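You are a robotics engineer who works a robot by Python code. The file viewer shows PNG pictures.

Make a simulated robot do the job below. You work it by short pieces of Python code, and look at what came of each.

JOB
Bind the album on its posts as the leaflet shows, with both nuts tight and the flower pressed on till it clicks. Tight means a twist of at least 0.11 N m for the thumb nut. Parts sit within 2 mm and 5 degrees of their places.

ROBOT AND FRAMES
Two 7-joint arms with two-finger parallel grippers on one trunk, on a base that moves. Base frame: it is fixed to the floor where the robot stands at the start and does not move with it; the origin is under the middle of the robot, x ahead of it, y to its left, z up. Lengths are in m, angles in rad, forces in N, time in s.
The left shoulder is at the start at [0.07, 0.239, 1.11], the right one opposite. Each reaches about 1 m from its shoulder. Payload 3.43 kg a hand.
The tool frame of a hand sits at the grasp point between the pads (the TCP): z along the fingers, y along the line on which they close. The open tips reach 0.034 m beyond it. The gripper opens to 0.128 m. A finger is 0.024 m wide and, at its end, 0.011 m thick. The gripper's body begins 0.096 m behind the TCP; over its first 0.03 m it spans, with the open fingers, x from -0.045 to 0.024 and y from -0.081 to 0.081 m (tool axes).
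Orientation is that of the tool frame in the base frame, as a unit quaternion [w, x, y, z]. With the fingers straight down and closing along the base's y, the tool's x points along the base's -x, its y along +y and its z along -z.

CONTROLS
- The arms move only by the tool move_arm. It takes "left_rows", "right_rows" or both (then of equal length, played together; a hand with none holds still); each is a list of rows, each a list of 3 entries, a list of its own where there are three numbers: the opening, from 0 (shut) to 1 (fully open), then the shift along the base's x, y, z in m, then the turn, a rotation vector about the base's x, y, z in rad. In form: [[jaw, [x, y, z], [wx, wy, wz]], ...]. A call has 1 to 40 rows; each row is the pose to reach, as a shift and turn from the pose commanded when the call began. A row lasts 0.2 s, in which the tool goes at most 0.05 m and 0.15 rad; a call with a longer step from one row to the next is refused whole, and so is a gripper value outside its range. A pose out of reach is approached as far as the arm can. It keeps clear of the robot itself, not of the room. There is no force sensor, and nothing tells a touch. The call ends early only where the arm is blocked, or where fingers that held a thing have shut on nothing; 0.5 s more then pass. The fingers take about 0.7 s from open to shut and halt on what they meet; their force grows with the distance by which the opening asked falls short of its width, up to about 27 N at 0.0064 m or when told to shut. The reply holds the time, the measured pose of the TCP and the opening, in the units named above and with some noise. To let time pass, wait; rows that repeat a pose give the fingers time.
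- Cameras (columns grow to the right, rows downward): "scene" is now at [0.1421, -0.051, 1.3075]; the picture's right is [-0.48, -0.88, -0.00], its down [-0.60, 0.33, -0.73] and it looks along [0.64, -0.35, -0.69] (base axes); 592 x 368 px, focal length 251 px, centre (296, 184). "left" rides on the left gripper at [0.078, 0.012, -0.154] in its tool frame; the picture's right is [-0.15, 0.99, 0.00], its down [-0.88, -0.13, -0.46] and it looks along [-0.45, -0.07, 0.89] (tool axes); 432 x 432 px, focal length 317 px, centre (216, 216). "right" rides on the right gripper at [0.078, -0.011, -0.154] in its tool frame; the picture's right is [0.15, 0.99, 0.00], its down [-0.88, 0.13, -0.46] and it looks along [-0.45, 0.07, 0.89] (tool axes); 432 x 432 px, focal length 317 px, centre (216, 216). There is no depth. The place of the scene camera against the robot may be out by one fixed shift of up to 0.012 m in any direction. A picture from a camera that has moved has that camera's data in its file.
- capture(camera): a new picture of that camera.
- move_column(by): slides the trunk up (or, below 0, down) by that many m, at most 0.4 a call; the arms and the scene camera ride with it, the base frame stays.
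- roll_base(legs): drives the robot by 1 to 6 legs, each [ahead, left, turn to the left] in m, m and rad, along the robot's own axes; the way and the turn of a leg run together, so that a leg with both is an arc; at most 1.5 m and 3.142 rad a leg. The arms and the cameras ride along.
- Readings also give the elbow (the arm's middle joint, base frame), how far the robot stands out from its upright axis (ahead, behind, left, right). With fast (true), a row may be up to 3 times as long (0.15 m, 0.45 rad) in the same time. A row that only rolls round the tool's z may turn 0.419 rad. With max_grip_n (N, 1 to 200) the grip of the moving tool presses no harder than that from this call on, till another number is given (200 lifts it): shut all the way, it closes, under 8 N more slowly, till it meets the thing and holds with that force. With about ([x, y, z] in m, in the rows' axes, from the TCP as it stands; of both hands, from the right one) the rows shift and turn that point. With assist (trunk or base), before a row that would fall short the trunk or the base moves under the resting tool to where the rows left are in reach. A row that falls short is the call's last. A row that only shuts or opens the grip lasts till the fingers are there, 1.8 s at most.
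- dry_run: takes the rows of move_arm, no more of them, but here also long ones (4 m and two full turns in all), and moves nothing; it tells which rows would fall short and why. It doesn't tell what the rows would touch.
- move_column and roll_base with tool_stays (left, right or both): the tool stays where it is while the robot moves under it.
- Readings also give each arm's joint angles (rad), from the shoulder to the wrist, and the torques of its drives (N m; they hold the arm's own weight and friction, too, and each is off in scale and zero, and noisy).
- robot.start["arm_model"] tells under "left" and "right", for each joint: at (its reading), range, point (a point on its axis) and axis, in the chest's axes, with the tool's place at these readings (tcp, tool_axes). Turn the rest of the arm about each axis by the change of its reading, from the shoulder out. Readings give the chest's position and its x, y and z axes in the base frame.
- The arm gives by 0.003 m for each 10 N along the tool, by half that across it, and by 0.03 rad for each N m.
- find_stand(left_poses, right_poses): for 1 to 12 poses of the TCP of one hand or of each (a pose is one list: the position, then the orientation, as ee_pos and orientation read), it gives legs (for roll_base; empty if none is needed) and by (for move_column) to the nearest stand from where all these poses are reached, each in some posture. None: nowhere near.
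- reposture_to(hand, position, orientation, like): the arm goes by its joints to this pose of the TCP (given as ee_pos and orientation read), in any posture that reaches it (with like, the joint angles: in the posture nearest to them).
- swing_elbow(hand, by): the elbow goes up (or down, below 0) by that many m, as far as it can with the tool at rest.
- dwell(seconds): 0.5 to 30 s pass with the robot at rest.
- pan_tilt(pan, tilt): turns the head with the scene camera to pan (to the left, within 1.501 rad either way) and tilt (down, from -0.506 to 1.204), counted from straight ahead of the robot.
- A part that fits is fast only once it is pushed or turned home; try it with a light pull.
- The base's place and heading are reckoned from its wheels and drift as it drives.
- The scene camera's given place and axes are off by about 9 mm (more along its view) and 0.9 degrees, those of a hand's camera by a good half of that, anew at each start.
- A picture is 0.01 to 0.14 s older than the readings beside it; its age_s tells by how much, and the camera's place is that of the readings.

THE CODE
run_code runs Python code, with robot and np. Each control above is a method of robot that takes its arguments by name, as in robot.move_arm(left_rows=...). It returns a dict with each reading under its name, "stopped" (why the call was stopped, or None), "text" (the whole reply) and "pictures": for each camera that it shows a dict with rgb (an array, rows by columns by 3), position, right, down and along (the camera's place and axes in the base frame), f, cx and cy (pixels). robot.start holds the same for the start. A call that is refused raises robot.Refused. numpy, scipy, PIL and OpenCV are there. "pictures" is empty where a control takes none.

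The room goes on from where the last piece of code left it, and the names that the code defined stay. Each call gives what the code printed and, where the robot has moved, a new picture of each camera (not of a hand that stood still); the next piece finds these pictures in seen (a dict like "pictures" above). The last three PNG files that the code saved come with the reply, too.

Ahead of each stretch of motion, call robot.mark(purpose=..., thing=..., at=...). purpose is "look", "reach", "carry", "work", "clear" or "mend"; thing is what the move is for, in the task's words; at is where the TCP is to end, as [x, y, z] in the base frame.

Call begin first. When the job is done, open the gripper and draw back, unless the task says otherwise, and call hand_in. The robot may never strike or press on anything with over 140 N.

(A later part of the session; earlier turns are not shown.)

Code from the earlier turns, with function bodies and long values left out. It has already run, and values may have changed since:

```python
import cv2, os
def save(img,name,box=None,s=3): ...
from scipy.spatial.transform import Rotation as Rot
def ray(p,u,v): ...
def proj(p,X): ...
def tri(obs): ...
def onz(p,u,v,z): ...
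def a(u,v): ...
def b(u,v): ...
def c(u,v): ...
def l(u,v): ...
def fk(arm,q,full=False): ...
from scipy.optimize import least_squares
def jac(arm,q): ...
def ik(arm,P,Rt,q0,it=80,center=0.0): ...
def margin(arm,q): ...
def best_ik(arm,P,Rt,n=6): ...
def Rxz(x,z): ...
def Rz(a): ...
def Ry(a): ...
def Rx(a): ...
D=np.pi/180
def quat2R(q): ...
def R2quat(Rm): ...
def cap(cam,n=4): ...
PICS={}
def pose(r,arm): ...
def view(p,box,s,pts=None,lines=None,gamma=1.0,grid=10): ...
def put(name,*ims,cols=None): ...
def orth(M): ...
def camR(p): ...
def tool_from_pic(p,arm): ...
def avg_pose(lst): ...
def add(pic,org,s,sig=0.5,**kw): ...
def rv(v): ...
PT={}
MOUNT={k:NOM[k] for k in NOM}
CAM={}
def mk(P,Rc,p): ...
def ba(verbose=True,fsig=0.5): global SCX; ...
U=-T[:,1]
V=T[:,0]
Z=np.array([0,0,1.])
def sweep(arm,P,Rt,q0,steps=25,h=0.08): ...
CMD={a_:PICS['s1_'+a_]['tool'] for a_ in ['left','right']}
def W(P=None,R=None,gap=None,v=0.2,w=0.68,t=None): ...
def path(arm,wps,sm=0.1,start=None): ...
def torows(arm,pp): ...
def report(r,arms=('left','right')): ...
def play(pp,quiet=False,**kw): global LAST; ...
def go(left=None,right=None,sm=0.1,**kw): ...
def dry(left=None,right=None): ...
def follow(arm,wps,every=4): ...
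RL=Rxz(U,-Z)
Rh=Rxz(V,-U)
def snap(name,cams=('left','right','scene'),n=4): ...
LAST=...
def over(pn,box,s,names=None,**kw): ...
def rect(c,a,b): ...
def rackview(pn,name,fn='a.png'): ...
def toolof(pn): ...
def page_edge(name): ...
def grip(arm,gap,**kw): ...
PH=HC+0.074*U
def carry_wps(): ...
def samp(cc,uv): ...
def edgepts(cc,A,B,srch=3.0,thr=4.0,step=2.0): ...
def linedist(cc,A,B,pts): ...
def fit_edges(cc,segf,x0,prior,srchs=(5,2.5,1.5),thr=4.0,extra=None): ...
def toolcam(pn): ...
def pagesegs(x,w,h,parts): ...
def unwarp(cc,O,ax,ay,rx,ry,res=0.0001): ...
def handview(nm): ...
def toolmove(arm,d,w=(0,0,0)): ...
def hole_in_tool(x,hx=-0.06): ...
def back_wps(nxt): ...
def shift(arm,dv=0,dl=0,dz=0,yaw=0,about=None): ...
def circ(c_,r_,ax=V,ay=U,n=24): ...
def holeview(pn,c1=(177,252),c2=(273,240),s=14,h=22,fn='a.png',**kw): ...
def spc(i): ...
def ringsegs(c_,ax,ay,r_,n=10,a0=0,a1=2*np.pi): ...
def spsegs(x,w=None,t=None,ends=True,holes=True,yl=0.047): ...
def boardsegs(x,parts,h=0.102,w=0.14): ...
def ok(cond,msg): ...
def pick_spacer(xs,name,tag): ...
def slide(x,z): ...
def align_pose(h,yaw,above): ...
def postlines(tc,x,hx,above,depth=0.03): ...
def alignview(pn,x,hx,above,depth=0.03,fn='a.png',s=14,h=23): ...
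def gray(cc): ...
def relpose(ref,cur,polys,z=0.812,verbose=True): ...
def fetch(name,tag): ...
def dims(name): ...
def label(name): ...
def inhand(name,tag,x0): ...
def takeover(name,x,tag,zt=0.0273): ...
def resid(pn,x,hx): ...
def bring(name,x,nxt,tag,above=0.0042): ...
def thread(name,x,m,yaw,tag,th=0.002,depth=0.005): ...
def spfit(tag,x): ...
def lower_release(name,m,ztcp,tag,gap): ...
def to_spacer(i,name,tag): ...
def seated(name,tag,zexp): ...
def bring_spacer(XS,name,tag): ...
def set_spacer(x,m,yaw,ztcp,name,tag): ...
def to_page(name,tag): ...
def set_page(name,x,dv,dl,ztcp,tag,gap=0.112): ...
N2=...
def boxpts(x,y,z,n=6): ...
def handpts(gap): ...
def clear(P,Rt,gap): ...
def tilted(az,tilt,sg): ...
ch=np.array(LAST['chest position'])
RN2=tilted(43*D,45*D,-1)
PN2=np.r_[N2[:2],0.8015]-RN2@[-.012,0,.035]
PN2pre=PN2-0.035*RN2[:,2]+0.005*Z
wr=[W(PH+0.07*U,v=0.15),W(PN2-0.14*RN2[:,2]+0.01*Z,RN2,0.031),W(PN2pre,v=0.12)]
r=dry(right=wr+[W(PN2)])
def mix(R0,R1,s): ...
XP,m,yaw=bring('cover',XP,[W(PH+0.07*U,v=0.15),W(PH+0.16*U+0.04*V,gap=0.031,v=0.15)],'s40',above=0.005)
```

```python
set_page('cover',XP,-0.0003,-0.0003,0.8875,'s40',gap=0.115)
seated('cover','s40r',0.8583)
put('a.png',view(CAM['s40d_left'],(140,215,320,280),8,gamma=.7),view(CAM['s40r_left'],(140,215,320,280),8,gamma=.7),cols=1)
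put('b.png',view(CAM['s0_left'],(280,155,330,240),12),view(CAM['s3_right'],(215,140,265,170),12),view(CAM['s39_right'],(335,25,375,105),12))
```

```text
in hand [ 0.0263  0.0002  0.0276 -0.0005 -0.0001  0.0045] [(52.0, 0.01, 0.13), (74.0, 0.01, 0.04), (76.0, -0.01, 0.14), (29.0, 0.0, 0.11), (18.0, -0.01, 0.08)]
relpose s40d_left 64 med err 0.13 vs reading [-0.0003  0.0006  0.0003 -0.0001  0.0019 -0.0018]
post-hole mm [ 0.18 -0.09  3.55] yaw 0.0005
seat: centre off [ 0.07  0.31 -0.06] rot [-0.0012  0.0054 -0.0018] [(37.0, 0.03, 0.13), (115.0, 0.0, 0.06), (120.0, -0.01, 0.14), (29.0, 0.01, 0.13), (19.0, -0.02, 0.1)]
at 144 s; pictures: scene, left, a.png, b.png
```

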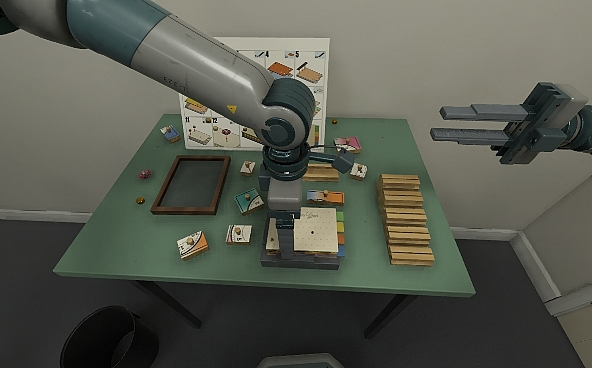

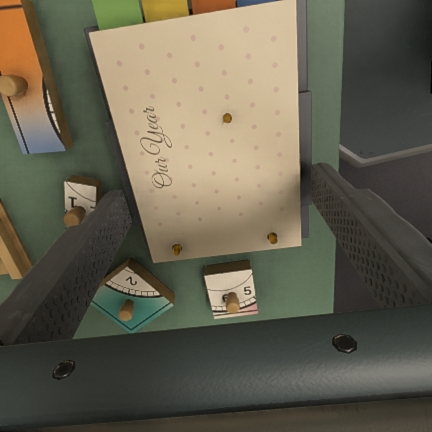

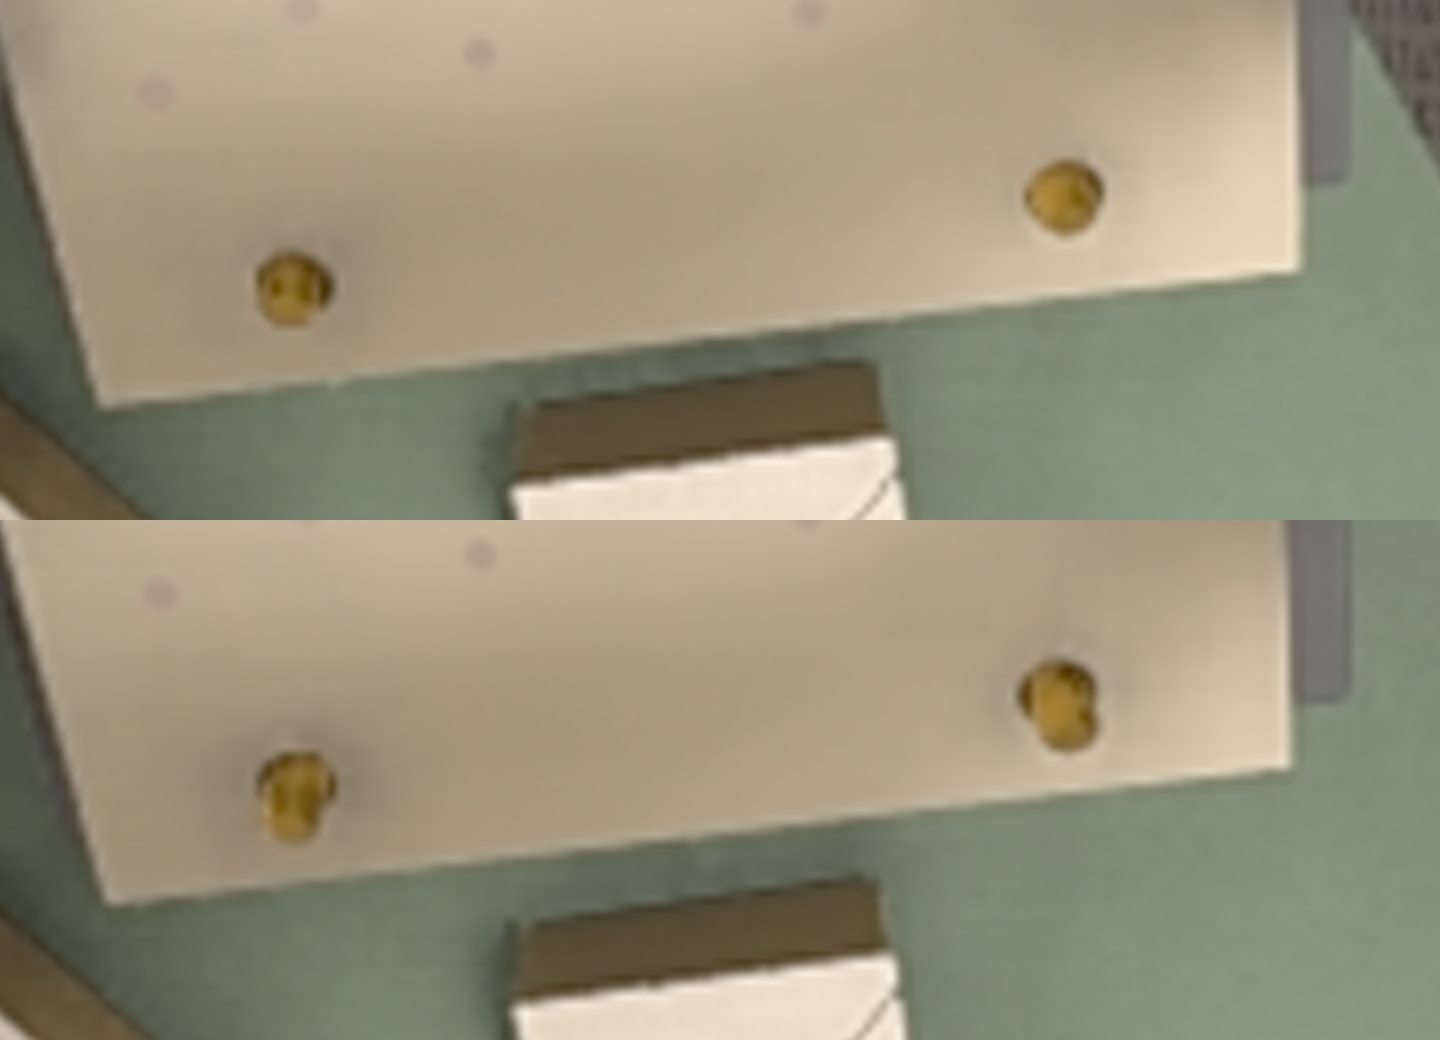

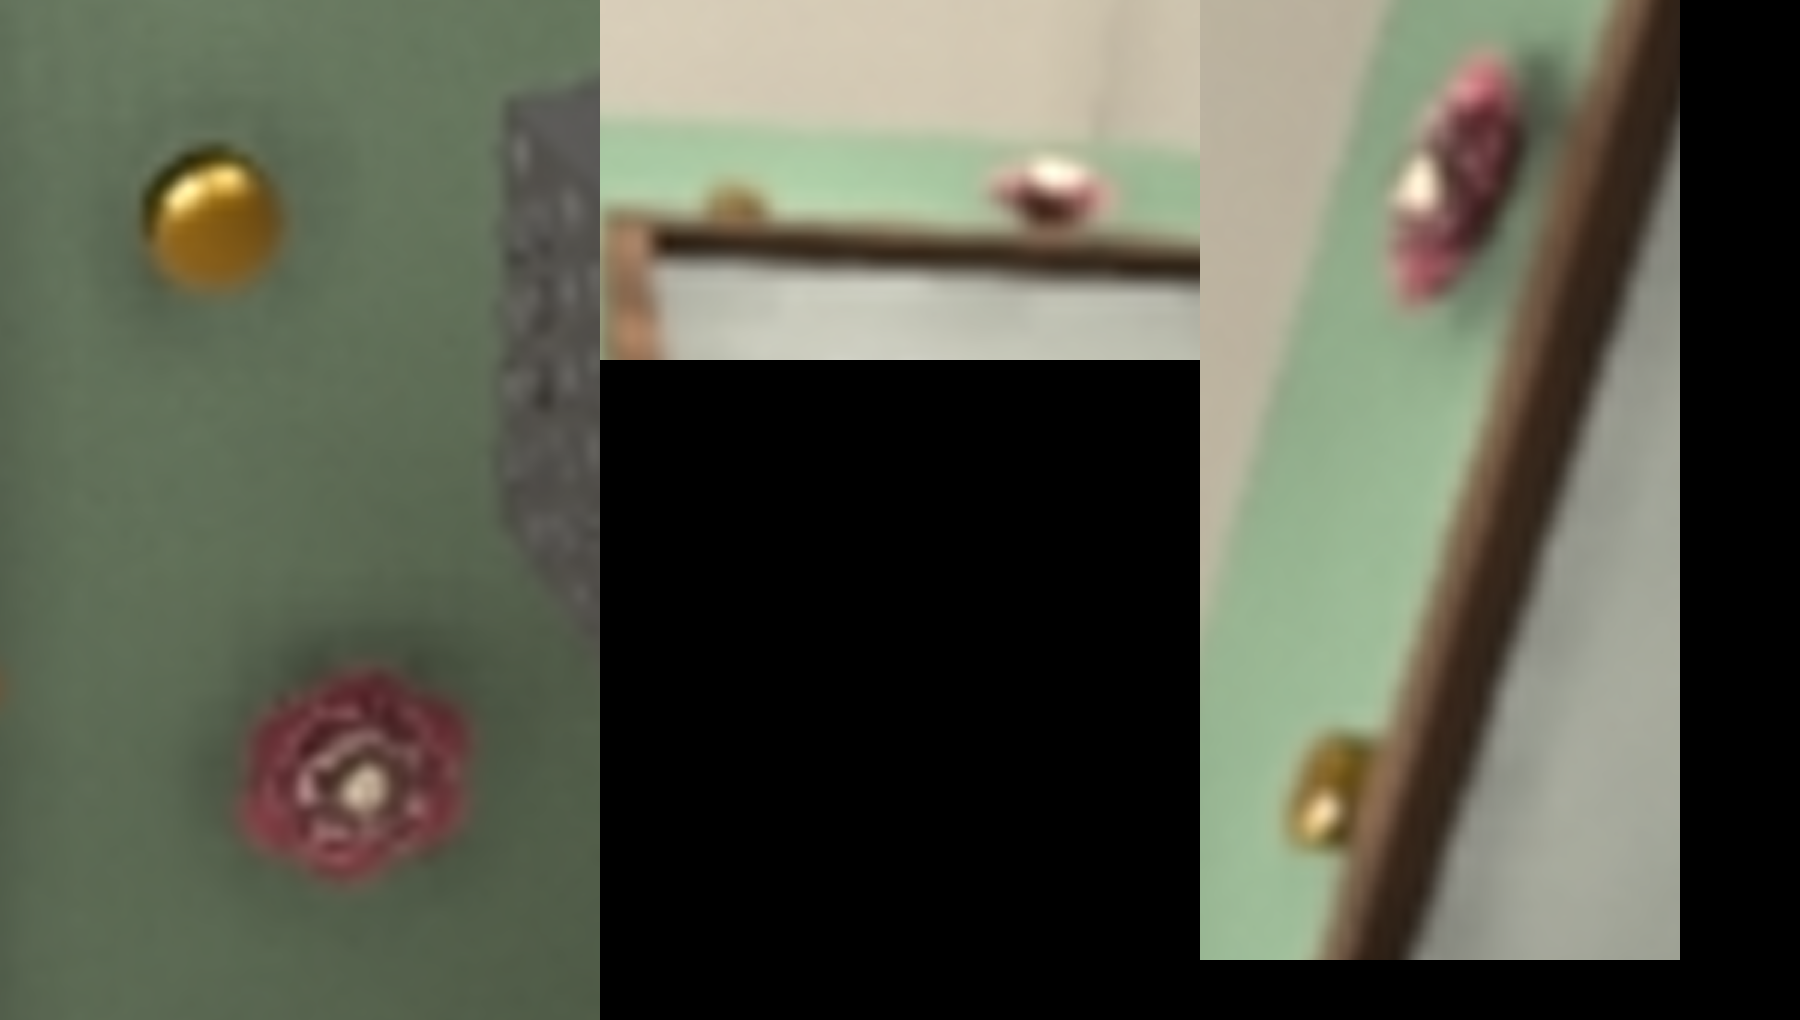

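```python
def Rdown(az): return Rxz([np.cos(az),np.sin(az),0],-Z)
N1=PT['nut1'].copy();print(N1)
OFFL=np.array([-0.0026,0.0018,0.0012])
Pg=np.r_[N1[:2],0.837]-OFFL
robot.mark(purpose='reach',thing='first thumb nut',at=Pg.tolist())
P=CMD['left'][0]
wl=[W(np.r_[P[:2],0.925],v=0.12),W(np.r_[Pg[:2],0.905],Rdown(-10*D),0.036),W(Pg+0.024*Z,v=0.1)]
r=dry(left=wl);ok('every row' in r['text'],'reach')
go(left=wl)
snap('s41')
put('a.png',view(CAM['s41_left'],(110,0,330,260),5))
put('b.png',view(CAM['s41_right'],(300,130,432,290),8))
```

```text
[0.5538 0.0581 0.8099]
17 rows: every row is in reach
t 148.2 stopped None chest z 1.1085
left pos [0.5522 0.0582 0.8601] err mm [-4.2  1.9  0.3] rot mrad [ 0.3  4.  -3.7] gap 0.0362 
   q [1.969, 1.016, -2.147, 1.911, -1.449, 1.288, 0.635] tau [22.7, -4.71, 6.47, 0.44, 0.34, -0.64, 0.07] elbow [0.3055, 0.2694, 1.1901]
at 148 s; pictures: scene, left, a.png, b.png
```

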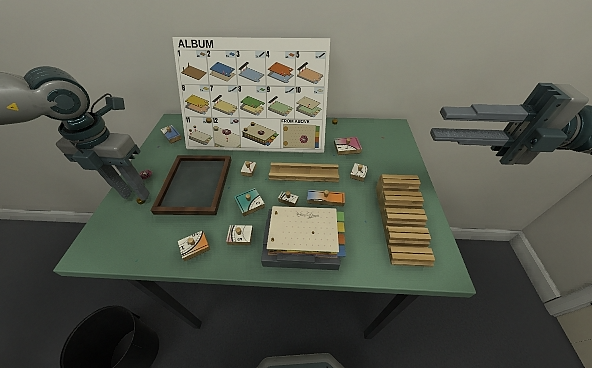

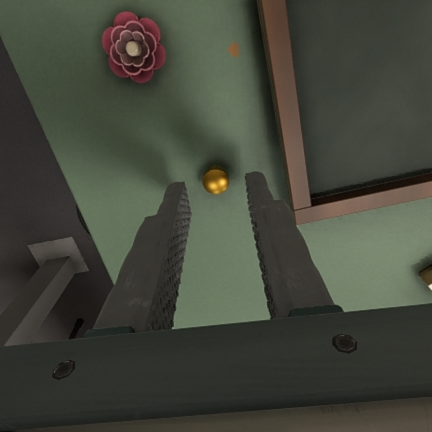

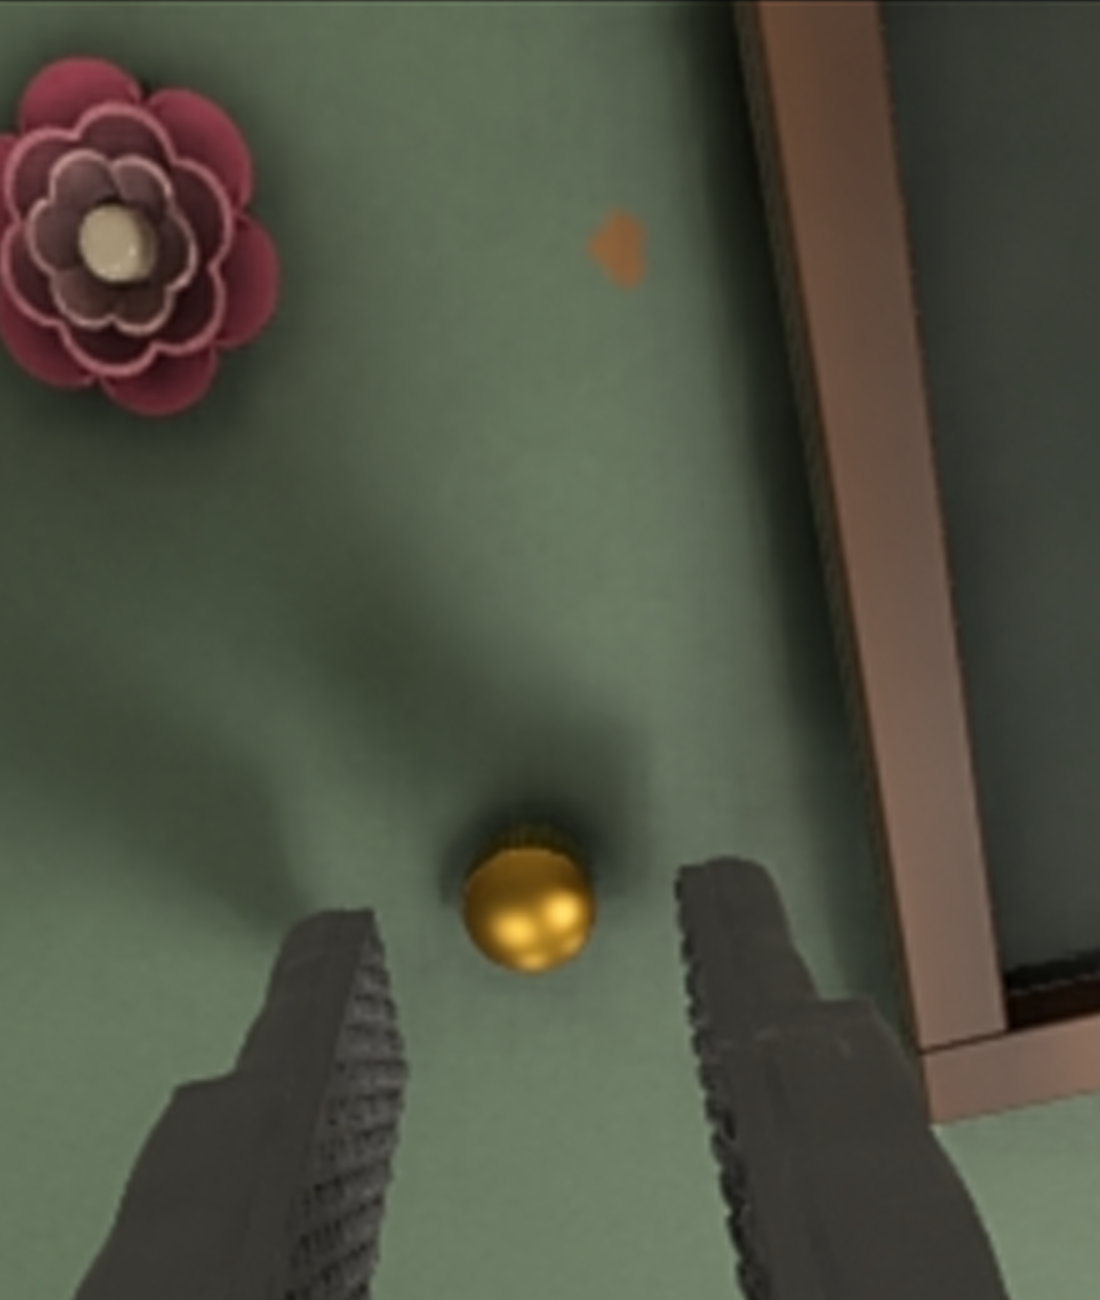

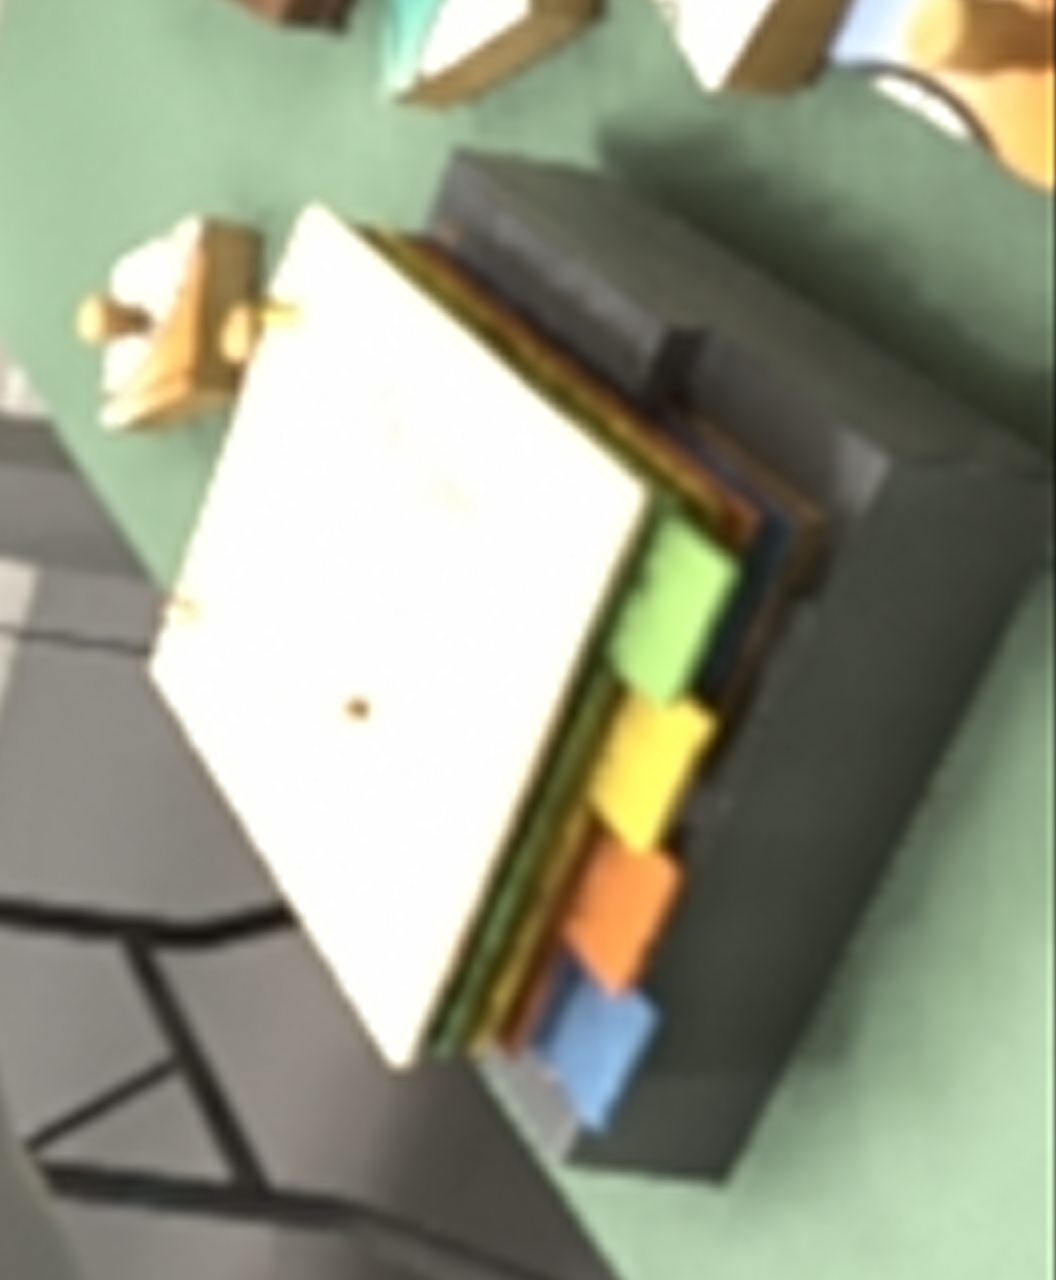

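```python
EX,EY,EZ=np.eye(3)
print('speck',tri([(CAM['s41_left'],110+620/5,249/5),(CAM['s0_left'],835/3,637/3),(CAM['s0_scene'],110+516/7,140+602/7)]))
print('fNL',PT['fNL'],onz(CAM['s41_left'],110+931/5,1124/5,PT['fNL'][2]))
print(PICS['s41_left']['tool'])
def nutfit(pn,x0,zsig=1e-5,rsig=0.001,a=None,thr=4):
    tc=toolcam(pn)
    def segs(x):
        if a is None: return ringsegs(x[:3],EX,EY,x[3],24)
        return ringsegs(x[:3],EX,EY,x[3],10,-a,a)+ringsegs(x[:3],EX,EY,x[3],10,np.pi-a,np.pi+a)
    x,sdv,info,E=fit_edges(tc,segs,x0,[.003,.003,zsig,rsig],srchs=(4,2,1.5),thr=thr);print('nut',np.round(x*1e3,2),np.round(sdv*1e3,2))
    return x,np.vstack(E)
x,E=nutfit('s41_left',[0.001,0,0.051,0.009])
tc=toolcam('s41_left')
put('a.png',view(tc,(196,158,236,200),16,gamma=.5),view(tc,(196,158,236,200),16,gamma=.5,pts=E,lines=[proj(tc,circ(x[:3]+h*EZ,x[3],EX,EY)) for h in(0,0.009)]))
put('b.png',view(tc,(90,0,180,95),10,gamma=.7),view(CAM['s23_left'],(15,155,80,220),14,gamma=.8))
```

```text
speck (array([0.6269, 0.0238, 0.8005]), [array([ 0.1, -0.5]), array([ 0.2, -0.2]), array([ 0.1, -0.1])])
fNL [0.5124 0.0148 0.8181] [0.5105 0.0152 0.8181]
(array([0.5529, 0.0586, 0.8608]), array([[ 0.9844, -0.176 , -0.0041],
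       [-0.176 , -0.9844,  0.0012],
       [-0.0042, -0.0005, -1.    ]]))
nut [ 2.18 -0.99 51.    8.73] [0.05 0.06 0.01 0.04]
at 148 s; pictures: a.png, b.png
```

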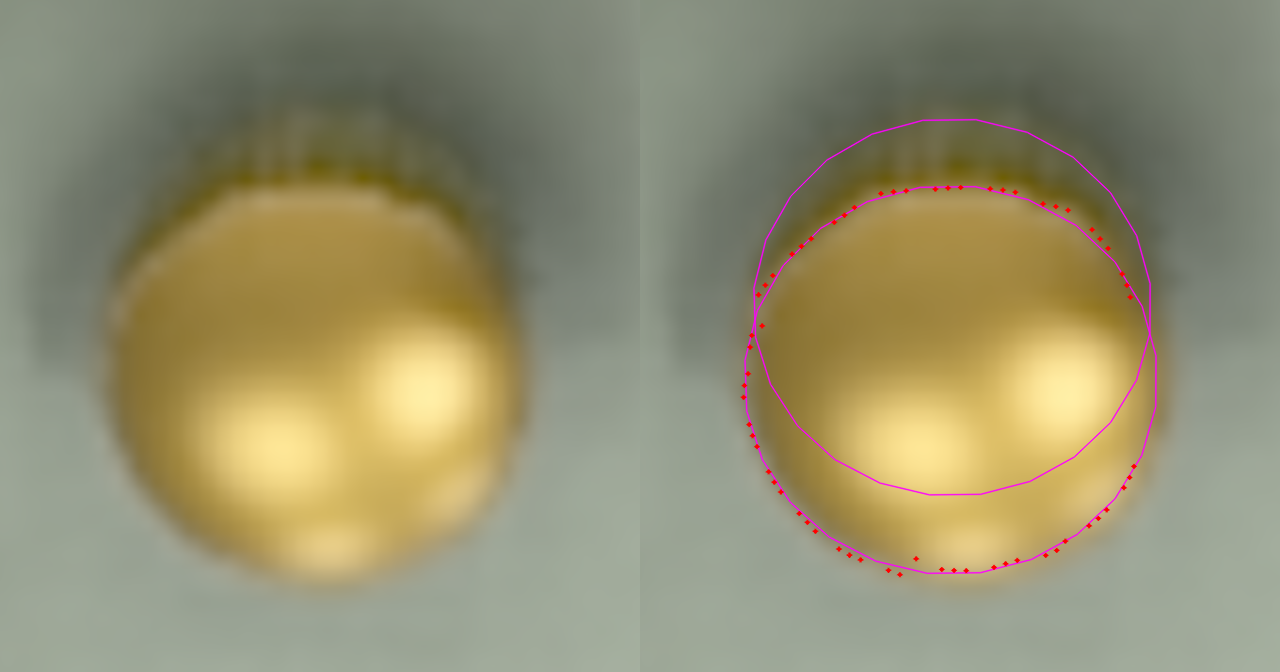

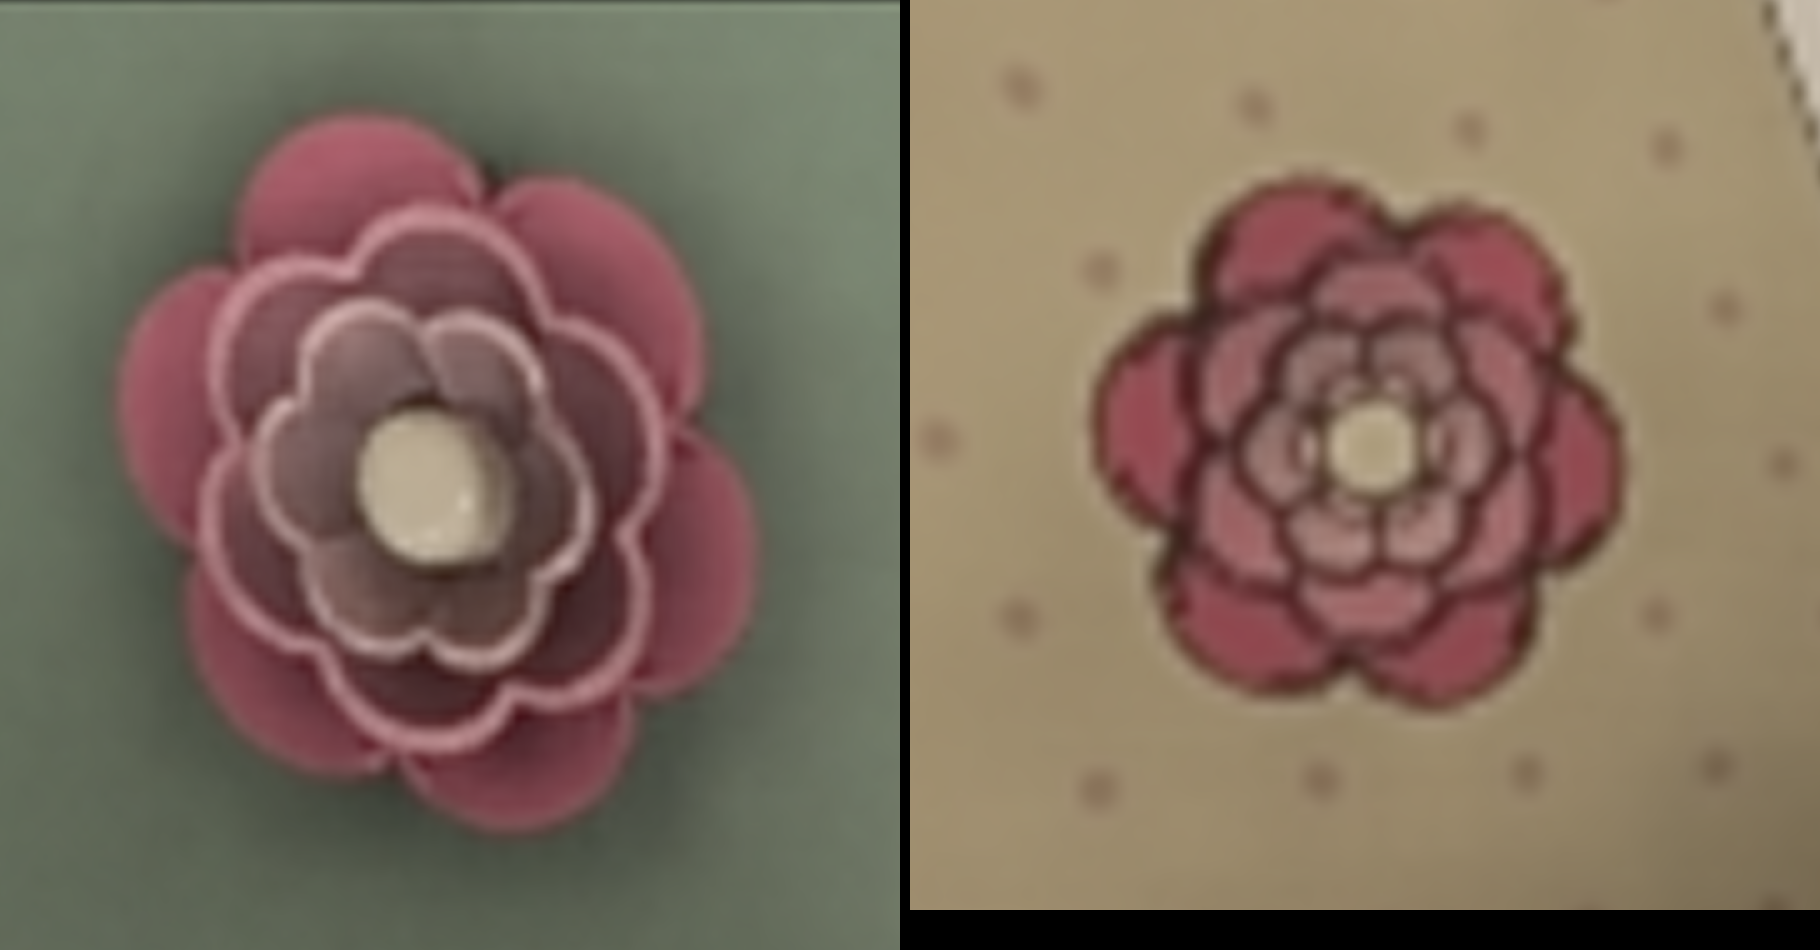

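```python
go(left=[W(*toolmove('left',[x[0]+0.0001,x[1]-0.0002,0.0228]),v=0.06)])
snap('s42',('left',))
x,E=nutfit('s42_left',[0.0,0,0.028,0.0088])
ok(abs(x[0])<0.001 and abs(x[1])<0.0015,'off')
r=grip('left',0.0,max_grip_n=16)
snap('s43',('left',))
XN,E=nutfit('s43_left',[x[0],0.0002,0.028,0.0088],a=1.0)
tc=toolcam('s43_left')
put('a.png',view(CAM['s42_left'],(185,165,255,235),10,gamma=.5),view(tc,(185,165,255,235),10,gamma=.5,pts=E))
```

```text
t 149.3 stopped None chest z 1.1085
left pos [0.5566 0.0598 0.838 ] err mm [-2.3  2.8  1. ] rot mrad [ 0.3  4.  -3.7] gap 0.0362 
   q [1.923, 1.009, -2.152, 1.897, -1.478, 1.251, 0.635] tau [23.14, -4.6, 6.03, 0.62, 0.33, -0.6, 0.0] elbow [0.311, 0.2682, 1.178]
nut [-0.87  0.35 28.    8.76] [0.06 0.06 0.01 0.04]
t 150.4 stopped None chest z 1.1085
left pos [0.5563 0.0596 0.8381] err mm [-2.6  2.6  1.1] rot mrad [ 0.5  6.  -3.7] gap 0.0169 
   q [1.923, 1.007, -2.15, 1.895, -1.475, 1.253, 0.635] tau [23.33, -4.98, 6.68, -0.53, 0.46, -0.34, -0.07] elbow [0.3126, 0.2709, 1.1786]
nut [-0.81  0.22 28.    8.96] [0.04 0.07 0.01 0.04]
at 150 s; pictures: scene, left, a.png
```

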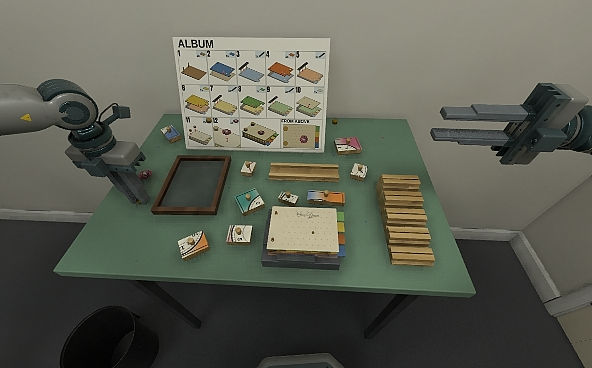

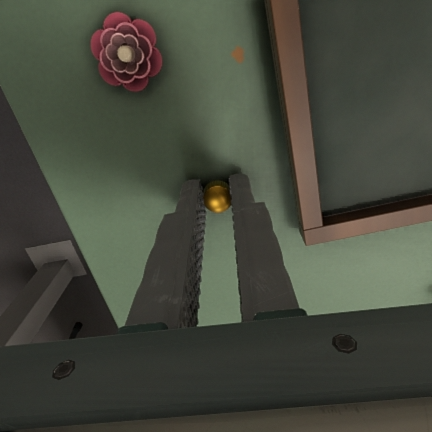

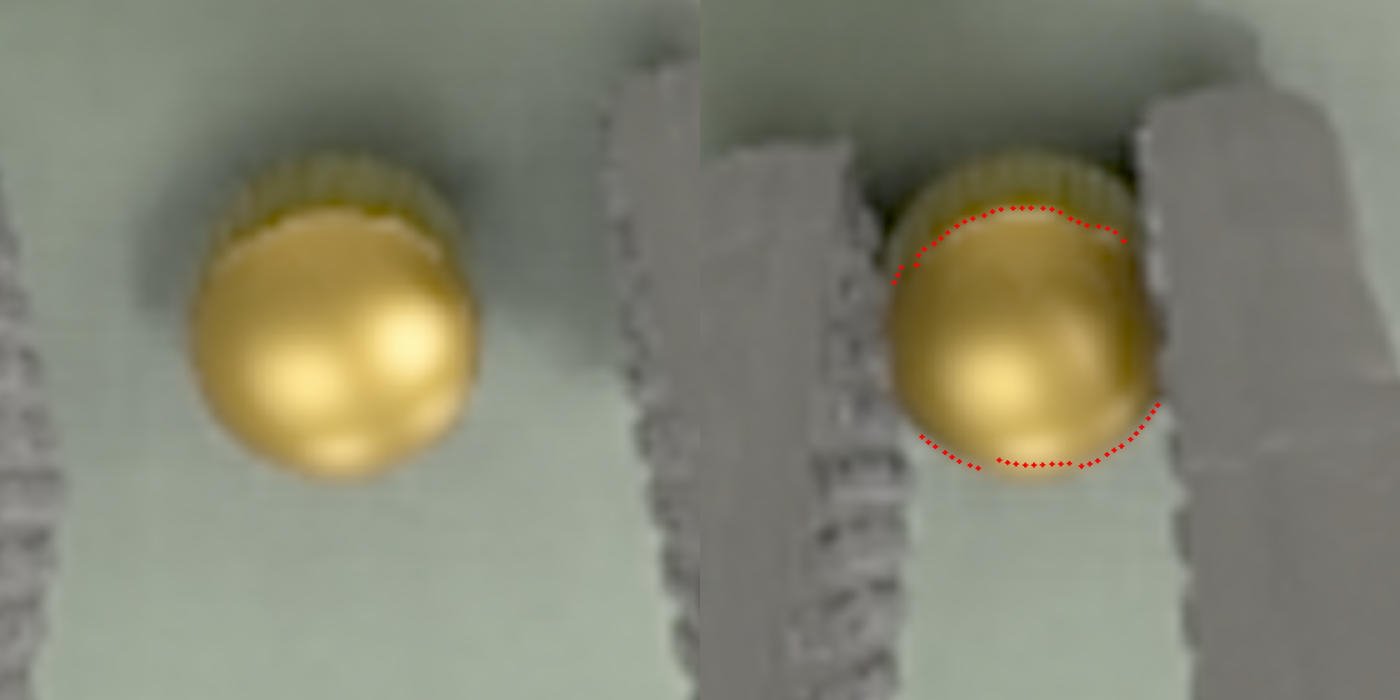

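```python
tc=toolcam('s43_left');print(PICS['s43_left']['tool'][0],PICS['s42_left']['tool'][0])
print('bottom near',onz(tc,218.3,180.0,0.0375),'top near/far',onz(tc,218,185.8,0.0285),onz(tc,219,213,0.0285))
NB=np.array([onz(tc,218.3,180.0,0.0375)[0]-0.0089,0.0002,0.0375]);print(NB)
AZ0=50*D
Rn=Rdown(AZ0);Pa=PT['pNt']+0.003*Z-Rn@NB-OFFL
robot.mark(purpose='carry',thing='first thumb nut',at=(Pa-0.004*Z).tolist())
P=CMD['left'][0]
wl=[W(P+0.02*Z,v=0.1),W(np.r_[P[:2]*.9+Pa[:2]*.1,0.905],v=0.15),W(Pa+0.02*Z,Rn),W(Pa,v=0.05)]
r=dry(left=wl);ok('every row' in r['text'],'reach')
go(left=wl);print([l_ for l_ in LAST['text'].split('\n') if 'allow' in l_])
snap('s44')
put('a.png',over('s44_left',(0,0,432,330),3,['pNt','pFt','cFL','cNL']))
```

```text
[0.5556 0.0594 0.838 ] [0.5569 0.0598 0.838 ]
bottom near [0.0082 0.0018 0.0375] top near/far [0.0079 0.0016 0.0285] [-0.0103 -0.0004  0.0285]
[-0.0007  0.0002  0.0375]
16 rows: every row is in reach
t 154.2 stopped None chest z 1.1088
left pos [ 0.3951 -0.2794  0.906 ] err mm [-2.4  1.3  2. ] rot mrad [1.8 0.8 1. ] gap 0.0169 
   q [2.077, 0.288, -1.998, 2.306, -1.36, 1.061, 2.724] tau [24.63, 0.53, 4.33, -0.03, 0.38, -0.61, 0.04] elbow [0.4391, 0.0161, 1.302]
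["left joints allow a turn about the tool's z of: [5.76, -0.873]"]
at 154 s; pictures: scene, left, a.png
```

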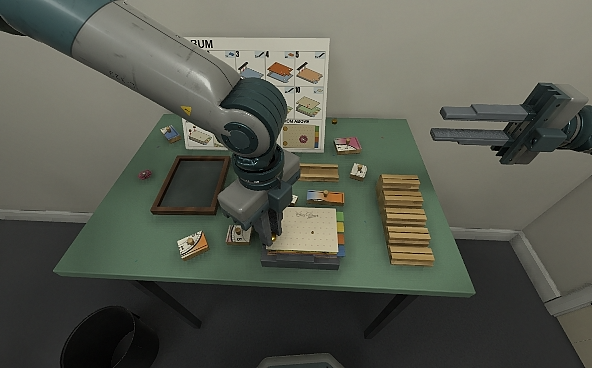

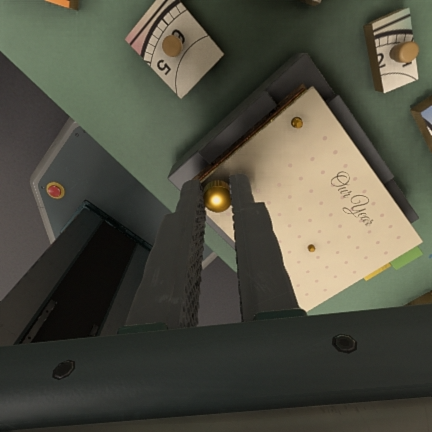

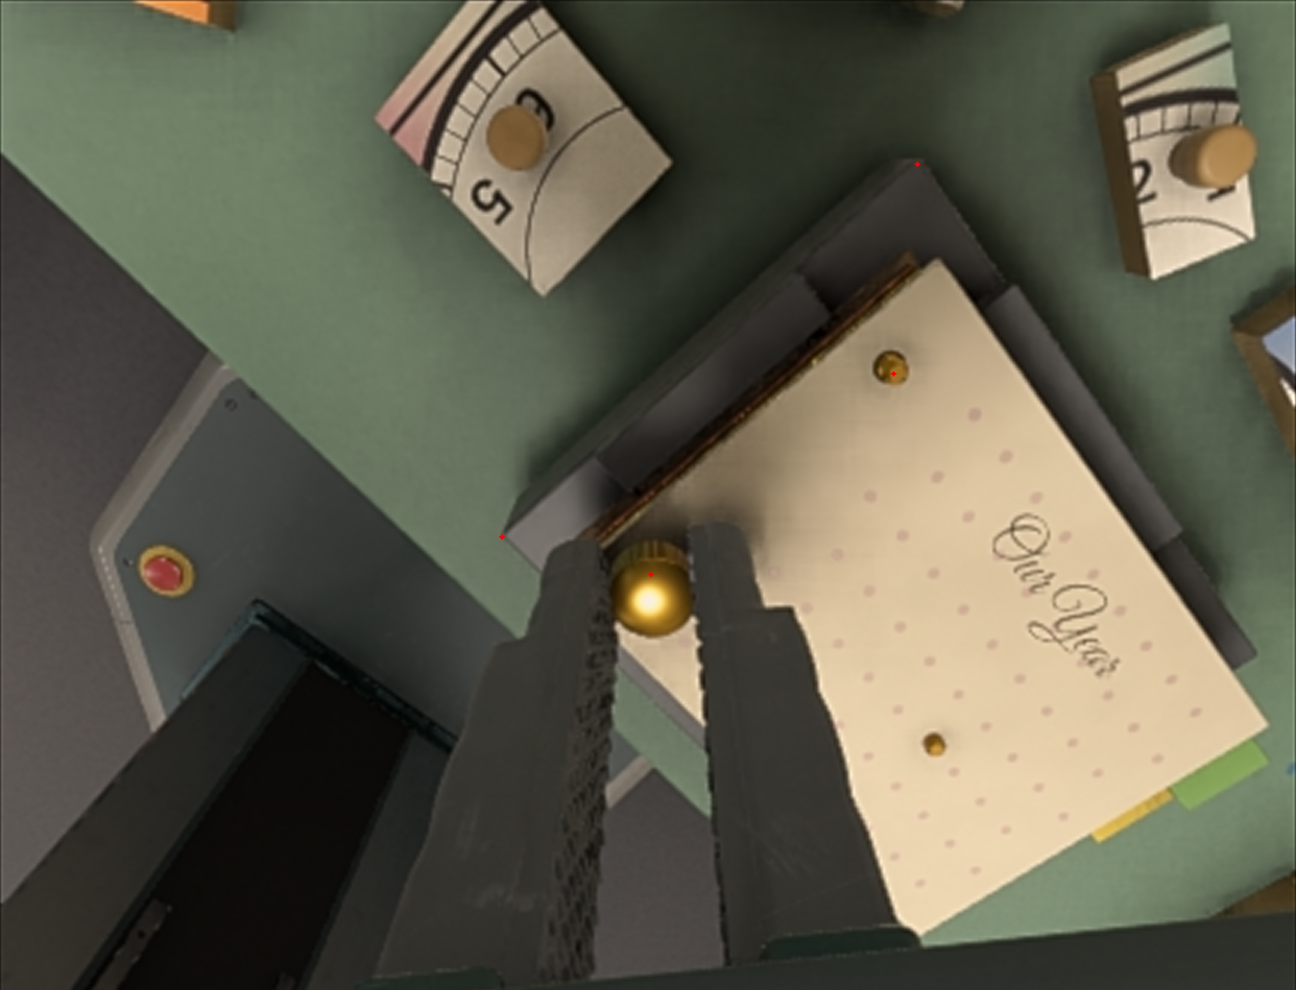

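```python
DOTS=np.array([[(0.0546 if i%2==0 else 0.0605)-0.01189*j,(i-3)*0.01317-0.0001,0] for i in range(7) for j in range(9)])
DOTS=DOTS[~((np.abs(DOTS[:,1]+0.0264)<0.003)&(DOTS[:,0]<0.034)&(DOTS[:,0]>-0.018))]
DOTS=DOTS[np.linalg.norm(DOTS[:,:2]-[0.02,0.012],axis=1)>0.006]
COVC=np.r_[((PT['pNt']+PT['pFt'])/2+0.06*U)[:2],0.8582]
def coverfit(pn,verbose=True,skip=None):
    tc=toolcam(pn);P,Rt=PICS[pn]['tool'];C0=Rt.T@(COVC-P);R0=Rt.T@RL
    x=np.zeros(6);gap=PICS[pn]['read'][tc['cam']+'_finger_gap']
    occ=np.zeros((432,432),np.uint8)
    for X in (boxpts((-.013,.013),(-gap/2-.013,gap/2+.013),(-.012,.037),2),boxpts((-.014,.014),(-gap/2-.021,gap/2+.021),(-.09,-.004),2)):
        if gap>0.05:
            for sg in(1,-1):
                Y=X.copy();Y[:,1]=np.where(X[:,1]*sg>0,X[:,1],sg*(gap/2-.001));cv2.fillConvexPoly(occ,cv2.convexHull(np.round(proj(tc,Y)).astype(np.int32)),255)
        else: cv2.fillConvexPoly(occ,cv2.convexHull(np.round(proj(tc,X)).astype(np.int32)),255)
    cv2.fillConvexPoly(occ,np.array([[0,341],[432,301],[432,432],[0,432]]),255);occ[:4]=255;occ[:,:4]=255;occ[:,-4:]=255
    occ=cv2.dilate(occ,np.ones((7,7),np.uint8))
    def free(uv):
        uv=np.atleast_2d(uv);i=np.clip(uv.astype(int),0,431);return occ[i[:,1],i[:,0]]==0
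    f=lambda x,X:C0+x[:3]+np.asarray(X)@(rv(x[3:])@R0).T
    g_=np.arange(-.0042,.00421,.0002);GX,GY=np.meshgrid(g_,g_);RR=np.hypot(GX,GY)
    cs=np.array([[-.07,-.051,0],[.07,-.051,0],[.07,.051,0],[-.07,.051,0]]);sg_=[(cs[i]*.97+cs[(i+1)%4]*.03,cs[i]*.03+cs[(i+1)%4]*.97) for i in range(4)]
    for it in range(3):
        Xs=[];uv=[]
        for d in DOTS:
            if not free(proj(tc,f(x,d)))[0] or (skip is not None and np.linalg.norm(d[:2]-skip[:2])<skip[2]): continue
            im=np.log(np.clip(samp(tc,proj(tc,f(x,d+np.stack([GX,GY,0*GX],-1)))),1,None));a_=im[...,0]-im[...,1]
            b_=im[...,1];A=np.c_[np.ones((RR>.003).sum()),GX[RR>.003],GY[RR>.003]];co=np.linalg.lstsq(A,b_[RR>.003],rcond=None)[0]
            if (b_[RR>.003]-A@co).std()>0.04: continue
            w=(co[0]+co[1]*GX+co[2]*GY-b_)+(a_-np.median(a_));w=np.clip(w-0.4*w[RR<.003].max(),0,None)*(RR<(.0038 if it==0 else .0028))
            if w.max()<0.03: continue
            Xs.append(d);uv.append(proj(tc,f(x,d+[(w*GX).sum()/w.sum(),(w*GY).sum()/w.sum(),0])))
        Xs=np.array(Xs).reshape(-1,3);uv=np.array(uv).reshape(-1,2)
        E=[edgepts(tc,f(x,A),f(x,B),[3,1.5,1.2][it]) for A,B in sg_];E=[e[free(e)] if len(e) else e for e in E]
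        cl=R0.T@(tc['position']-C0);vis=[cl[1]>-.052,cl[0]<.071,cl[1]<.052,cl[0]>-.071]
        def res(x): return np.concatenate([((proj(tc,f(x,Xs))-uv)/0.15).ravel()]+[linedist(tc,f(x,A),f(x,B),e)/(0.5 if v else 2) for (A,B),e,v in zip(sg_,E,vis) if len(e)]+[np.tile(x/np.r_[[.002]*3,[.003]*3]/3,9)])
        s=least_squares(res,x,loss='cauchy',f_scale=[5,2,1.5][it],x_scale=.001);x=s.x
    if verbose: print('cover',pn,'dots',len(Xs),'err',np.round(np.median(np.linalg.norm(proj(tc,f(x,Xs))-uv,axis=1)),2) if len(Xs) else None,'dx',np.round(x*1e3,1),'sd',np.round(np.sqrt(np.diag(np.linalg.inv(s.jac.T@s.jac)))*1e3,2))
    return C0+x[:3],rv(x[3:])@R0,np.vstack(E+[uv])
def covercam(pn,**kw):
    C,Rc,pts=coverfit(pn,**kw);return mk(Rc.T@(MOUNT['left'][0]-C),Rc.T@MOUNT['left'][1],PICS[pn]),C,Rc,pts
c40,C,Rc,pts=covercam('s40r_left')
print(onz(c40,140+293/8,215+302/8,-0.0064),onz(c40,140+1070/8,215+210/8,-0.0064))
c44,C,Rc,pts=covercam('s44_left')
print('nut bottom in cover frame',Rc.T@(NB-C),'tilt',Rc.T@EZ)
ln=lambda cc:[proj(cc,circ(np.array([-.06,sg*.032,z]),r_,EX,EY)) for sg in(-1,1) for z,r_ in[(0,.0035),(-.0064,.0021)]]
put('a.png',view(c44,(282,108,312,138),16,gamma=.7),view(c40,(162,235,192,265),16,gamma=.7),view(c40,(258,224,288,254),16,gamma=.7),
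 view(c44,(282,108,312,138),16,gamma=.7,lines=ln(c44)),view(c40,(162,235,192,265),16,gamma=.7,lines=ln(c40)),view(c40,(258,224,288,254),16,gamma=.7,lines=ln(c40)),cols=3)
put('b.png',view(c44,(170,70,432,320),5,pts=pts))
```

```text
cover s40r_left dots 54 err 0.08 dx [ 0.2 -0.4  0.   1.1  5.  -2.7] sd [0.01 0.01 0.04 1.17 0.81 0.27]
[-0.0596 -0.0317 -0.0064] [-0.0596  0.032  -0.0064]
cover s44_left dots 34 err 0.1 dx [ 0.4  0.4 -1.3  0.4  3.8 -3.4] sd [0.07 0.05 0.15 1.44 1.28 0.5 ]
nut bottom in cover frame [-0.0597  0.0319 -0.0084] tilt [0.0018 0.0024 1.    ]
at 154 s; pictures: a.png, b.png
```

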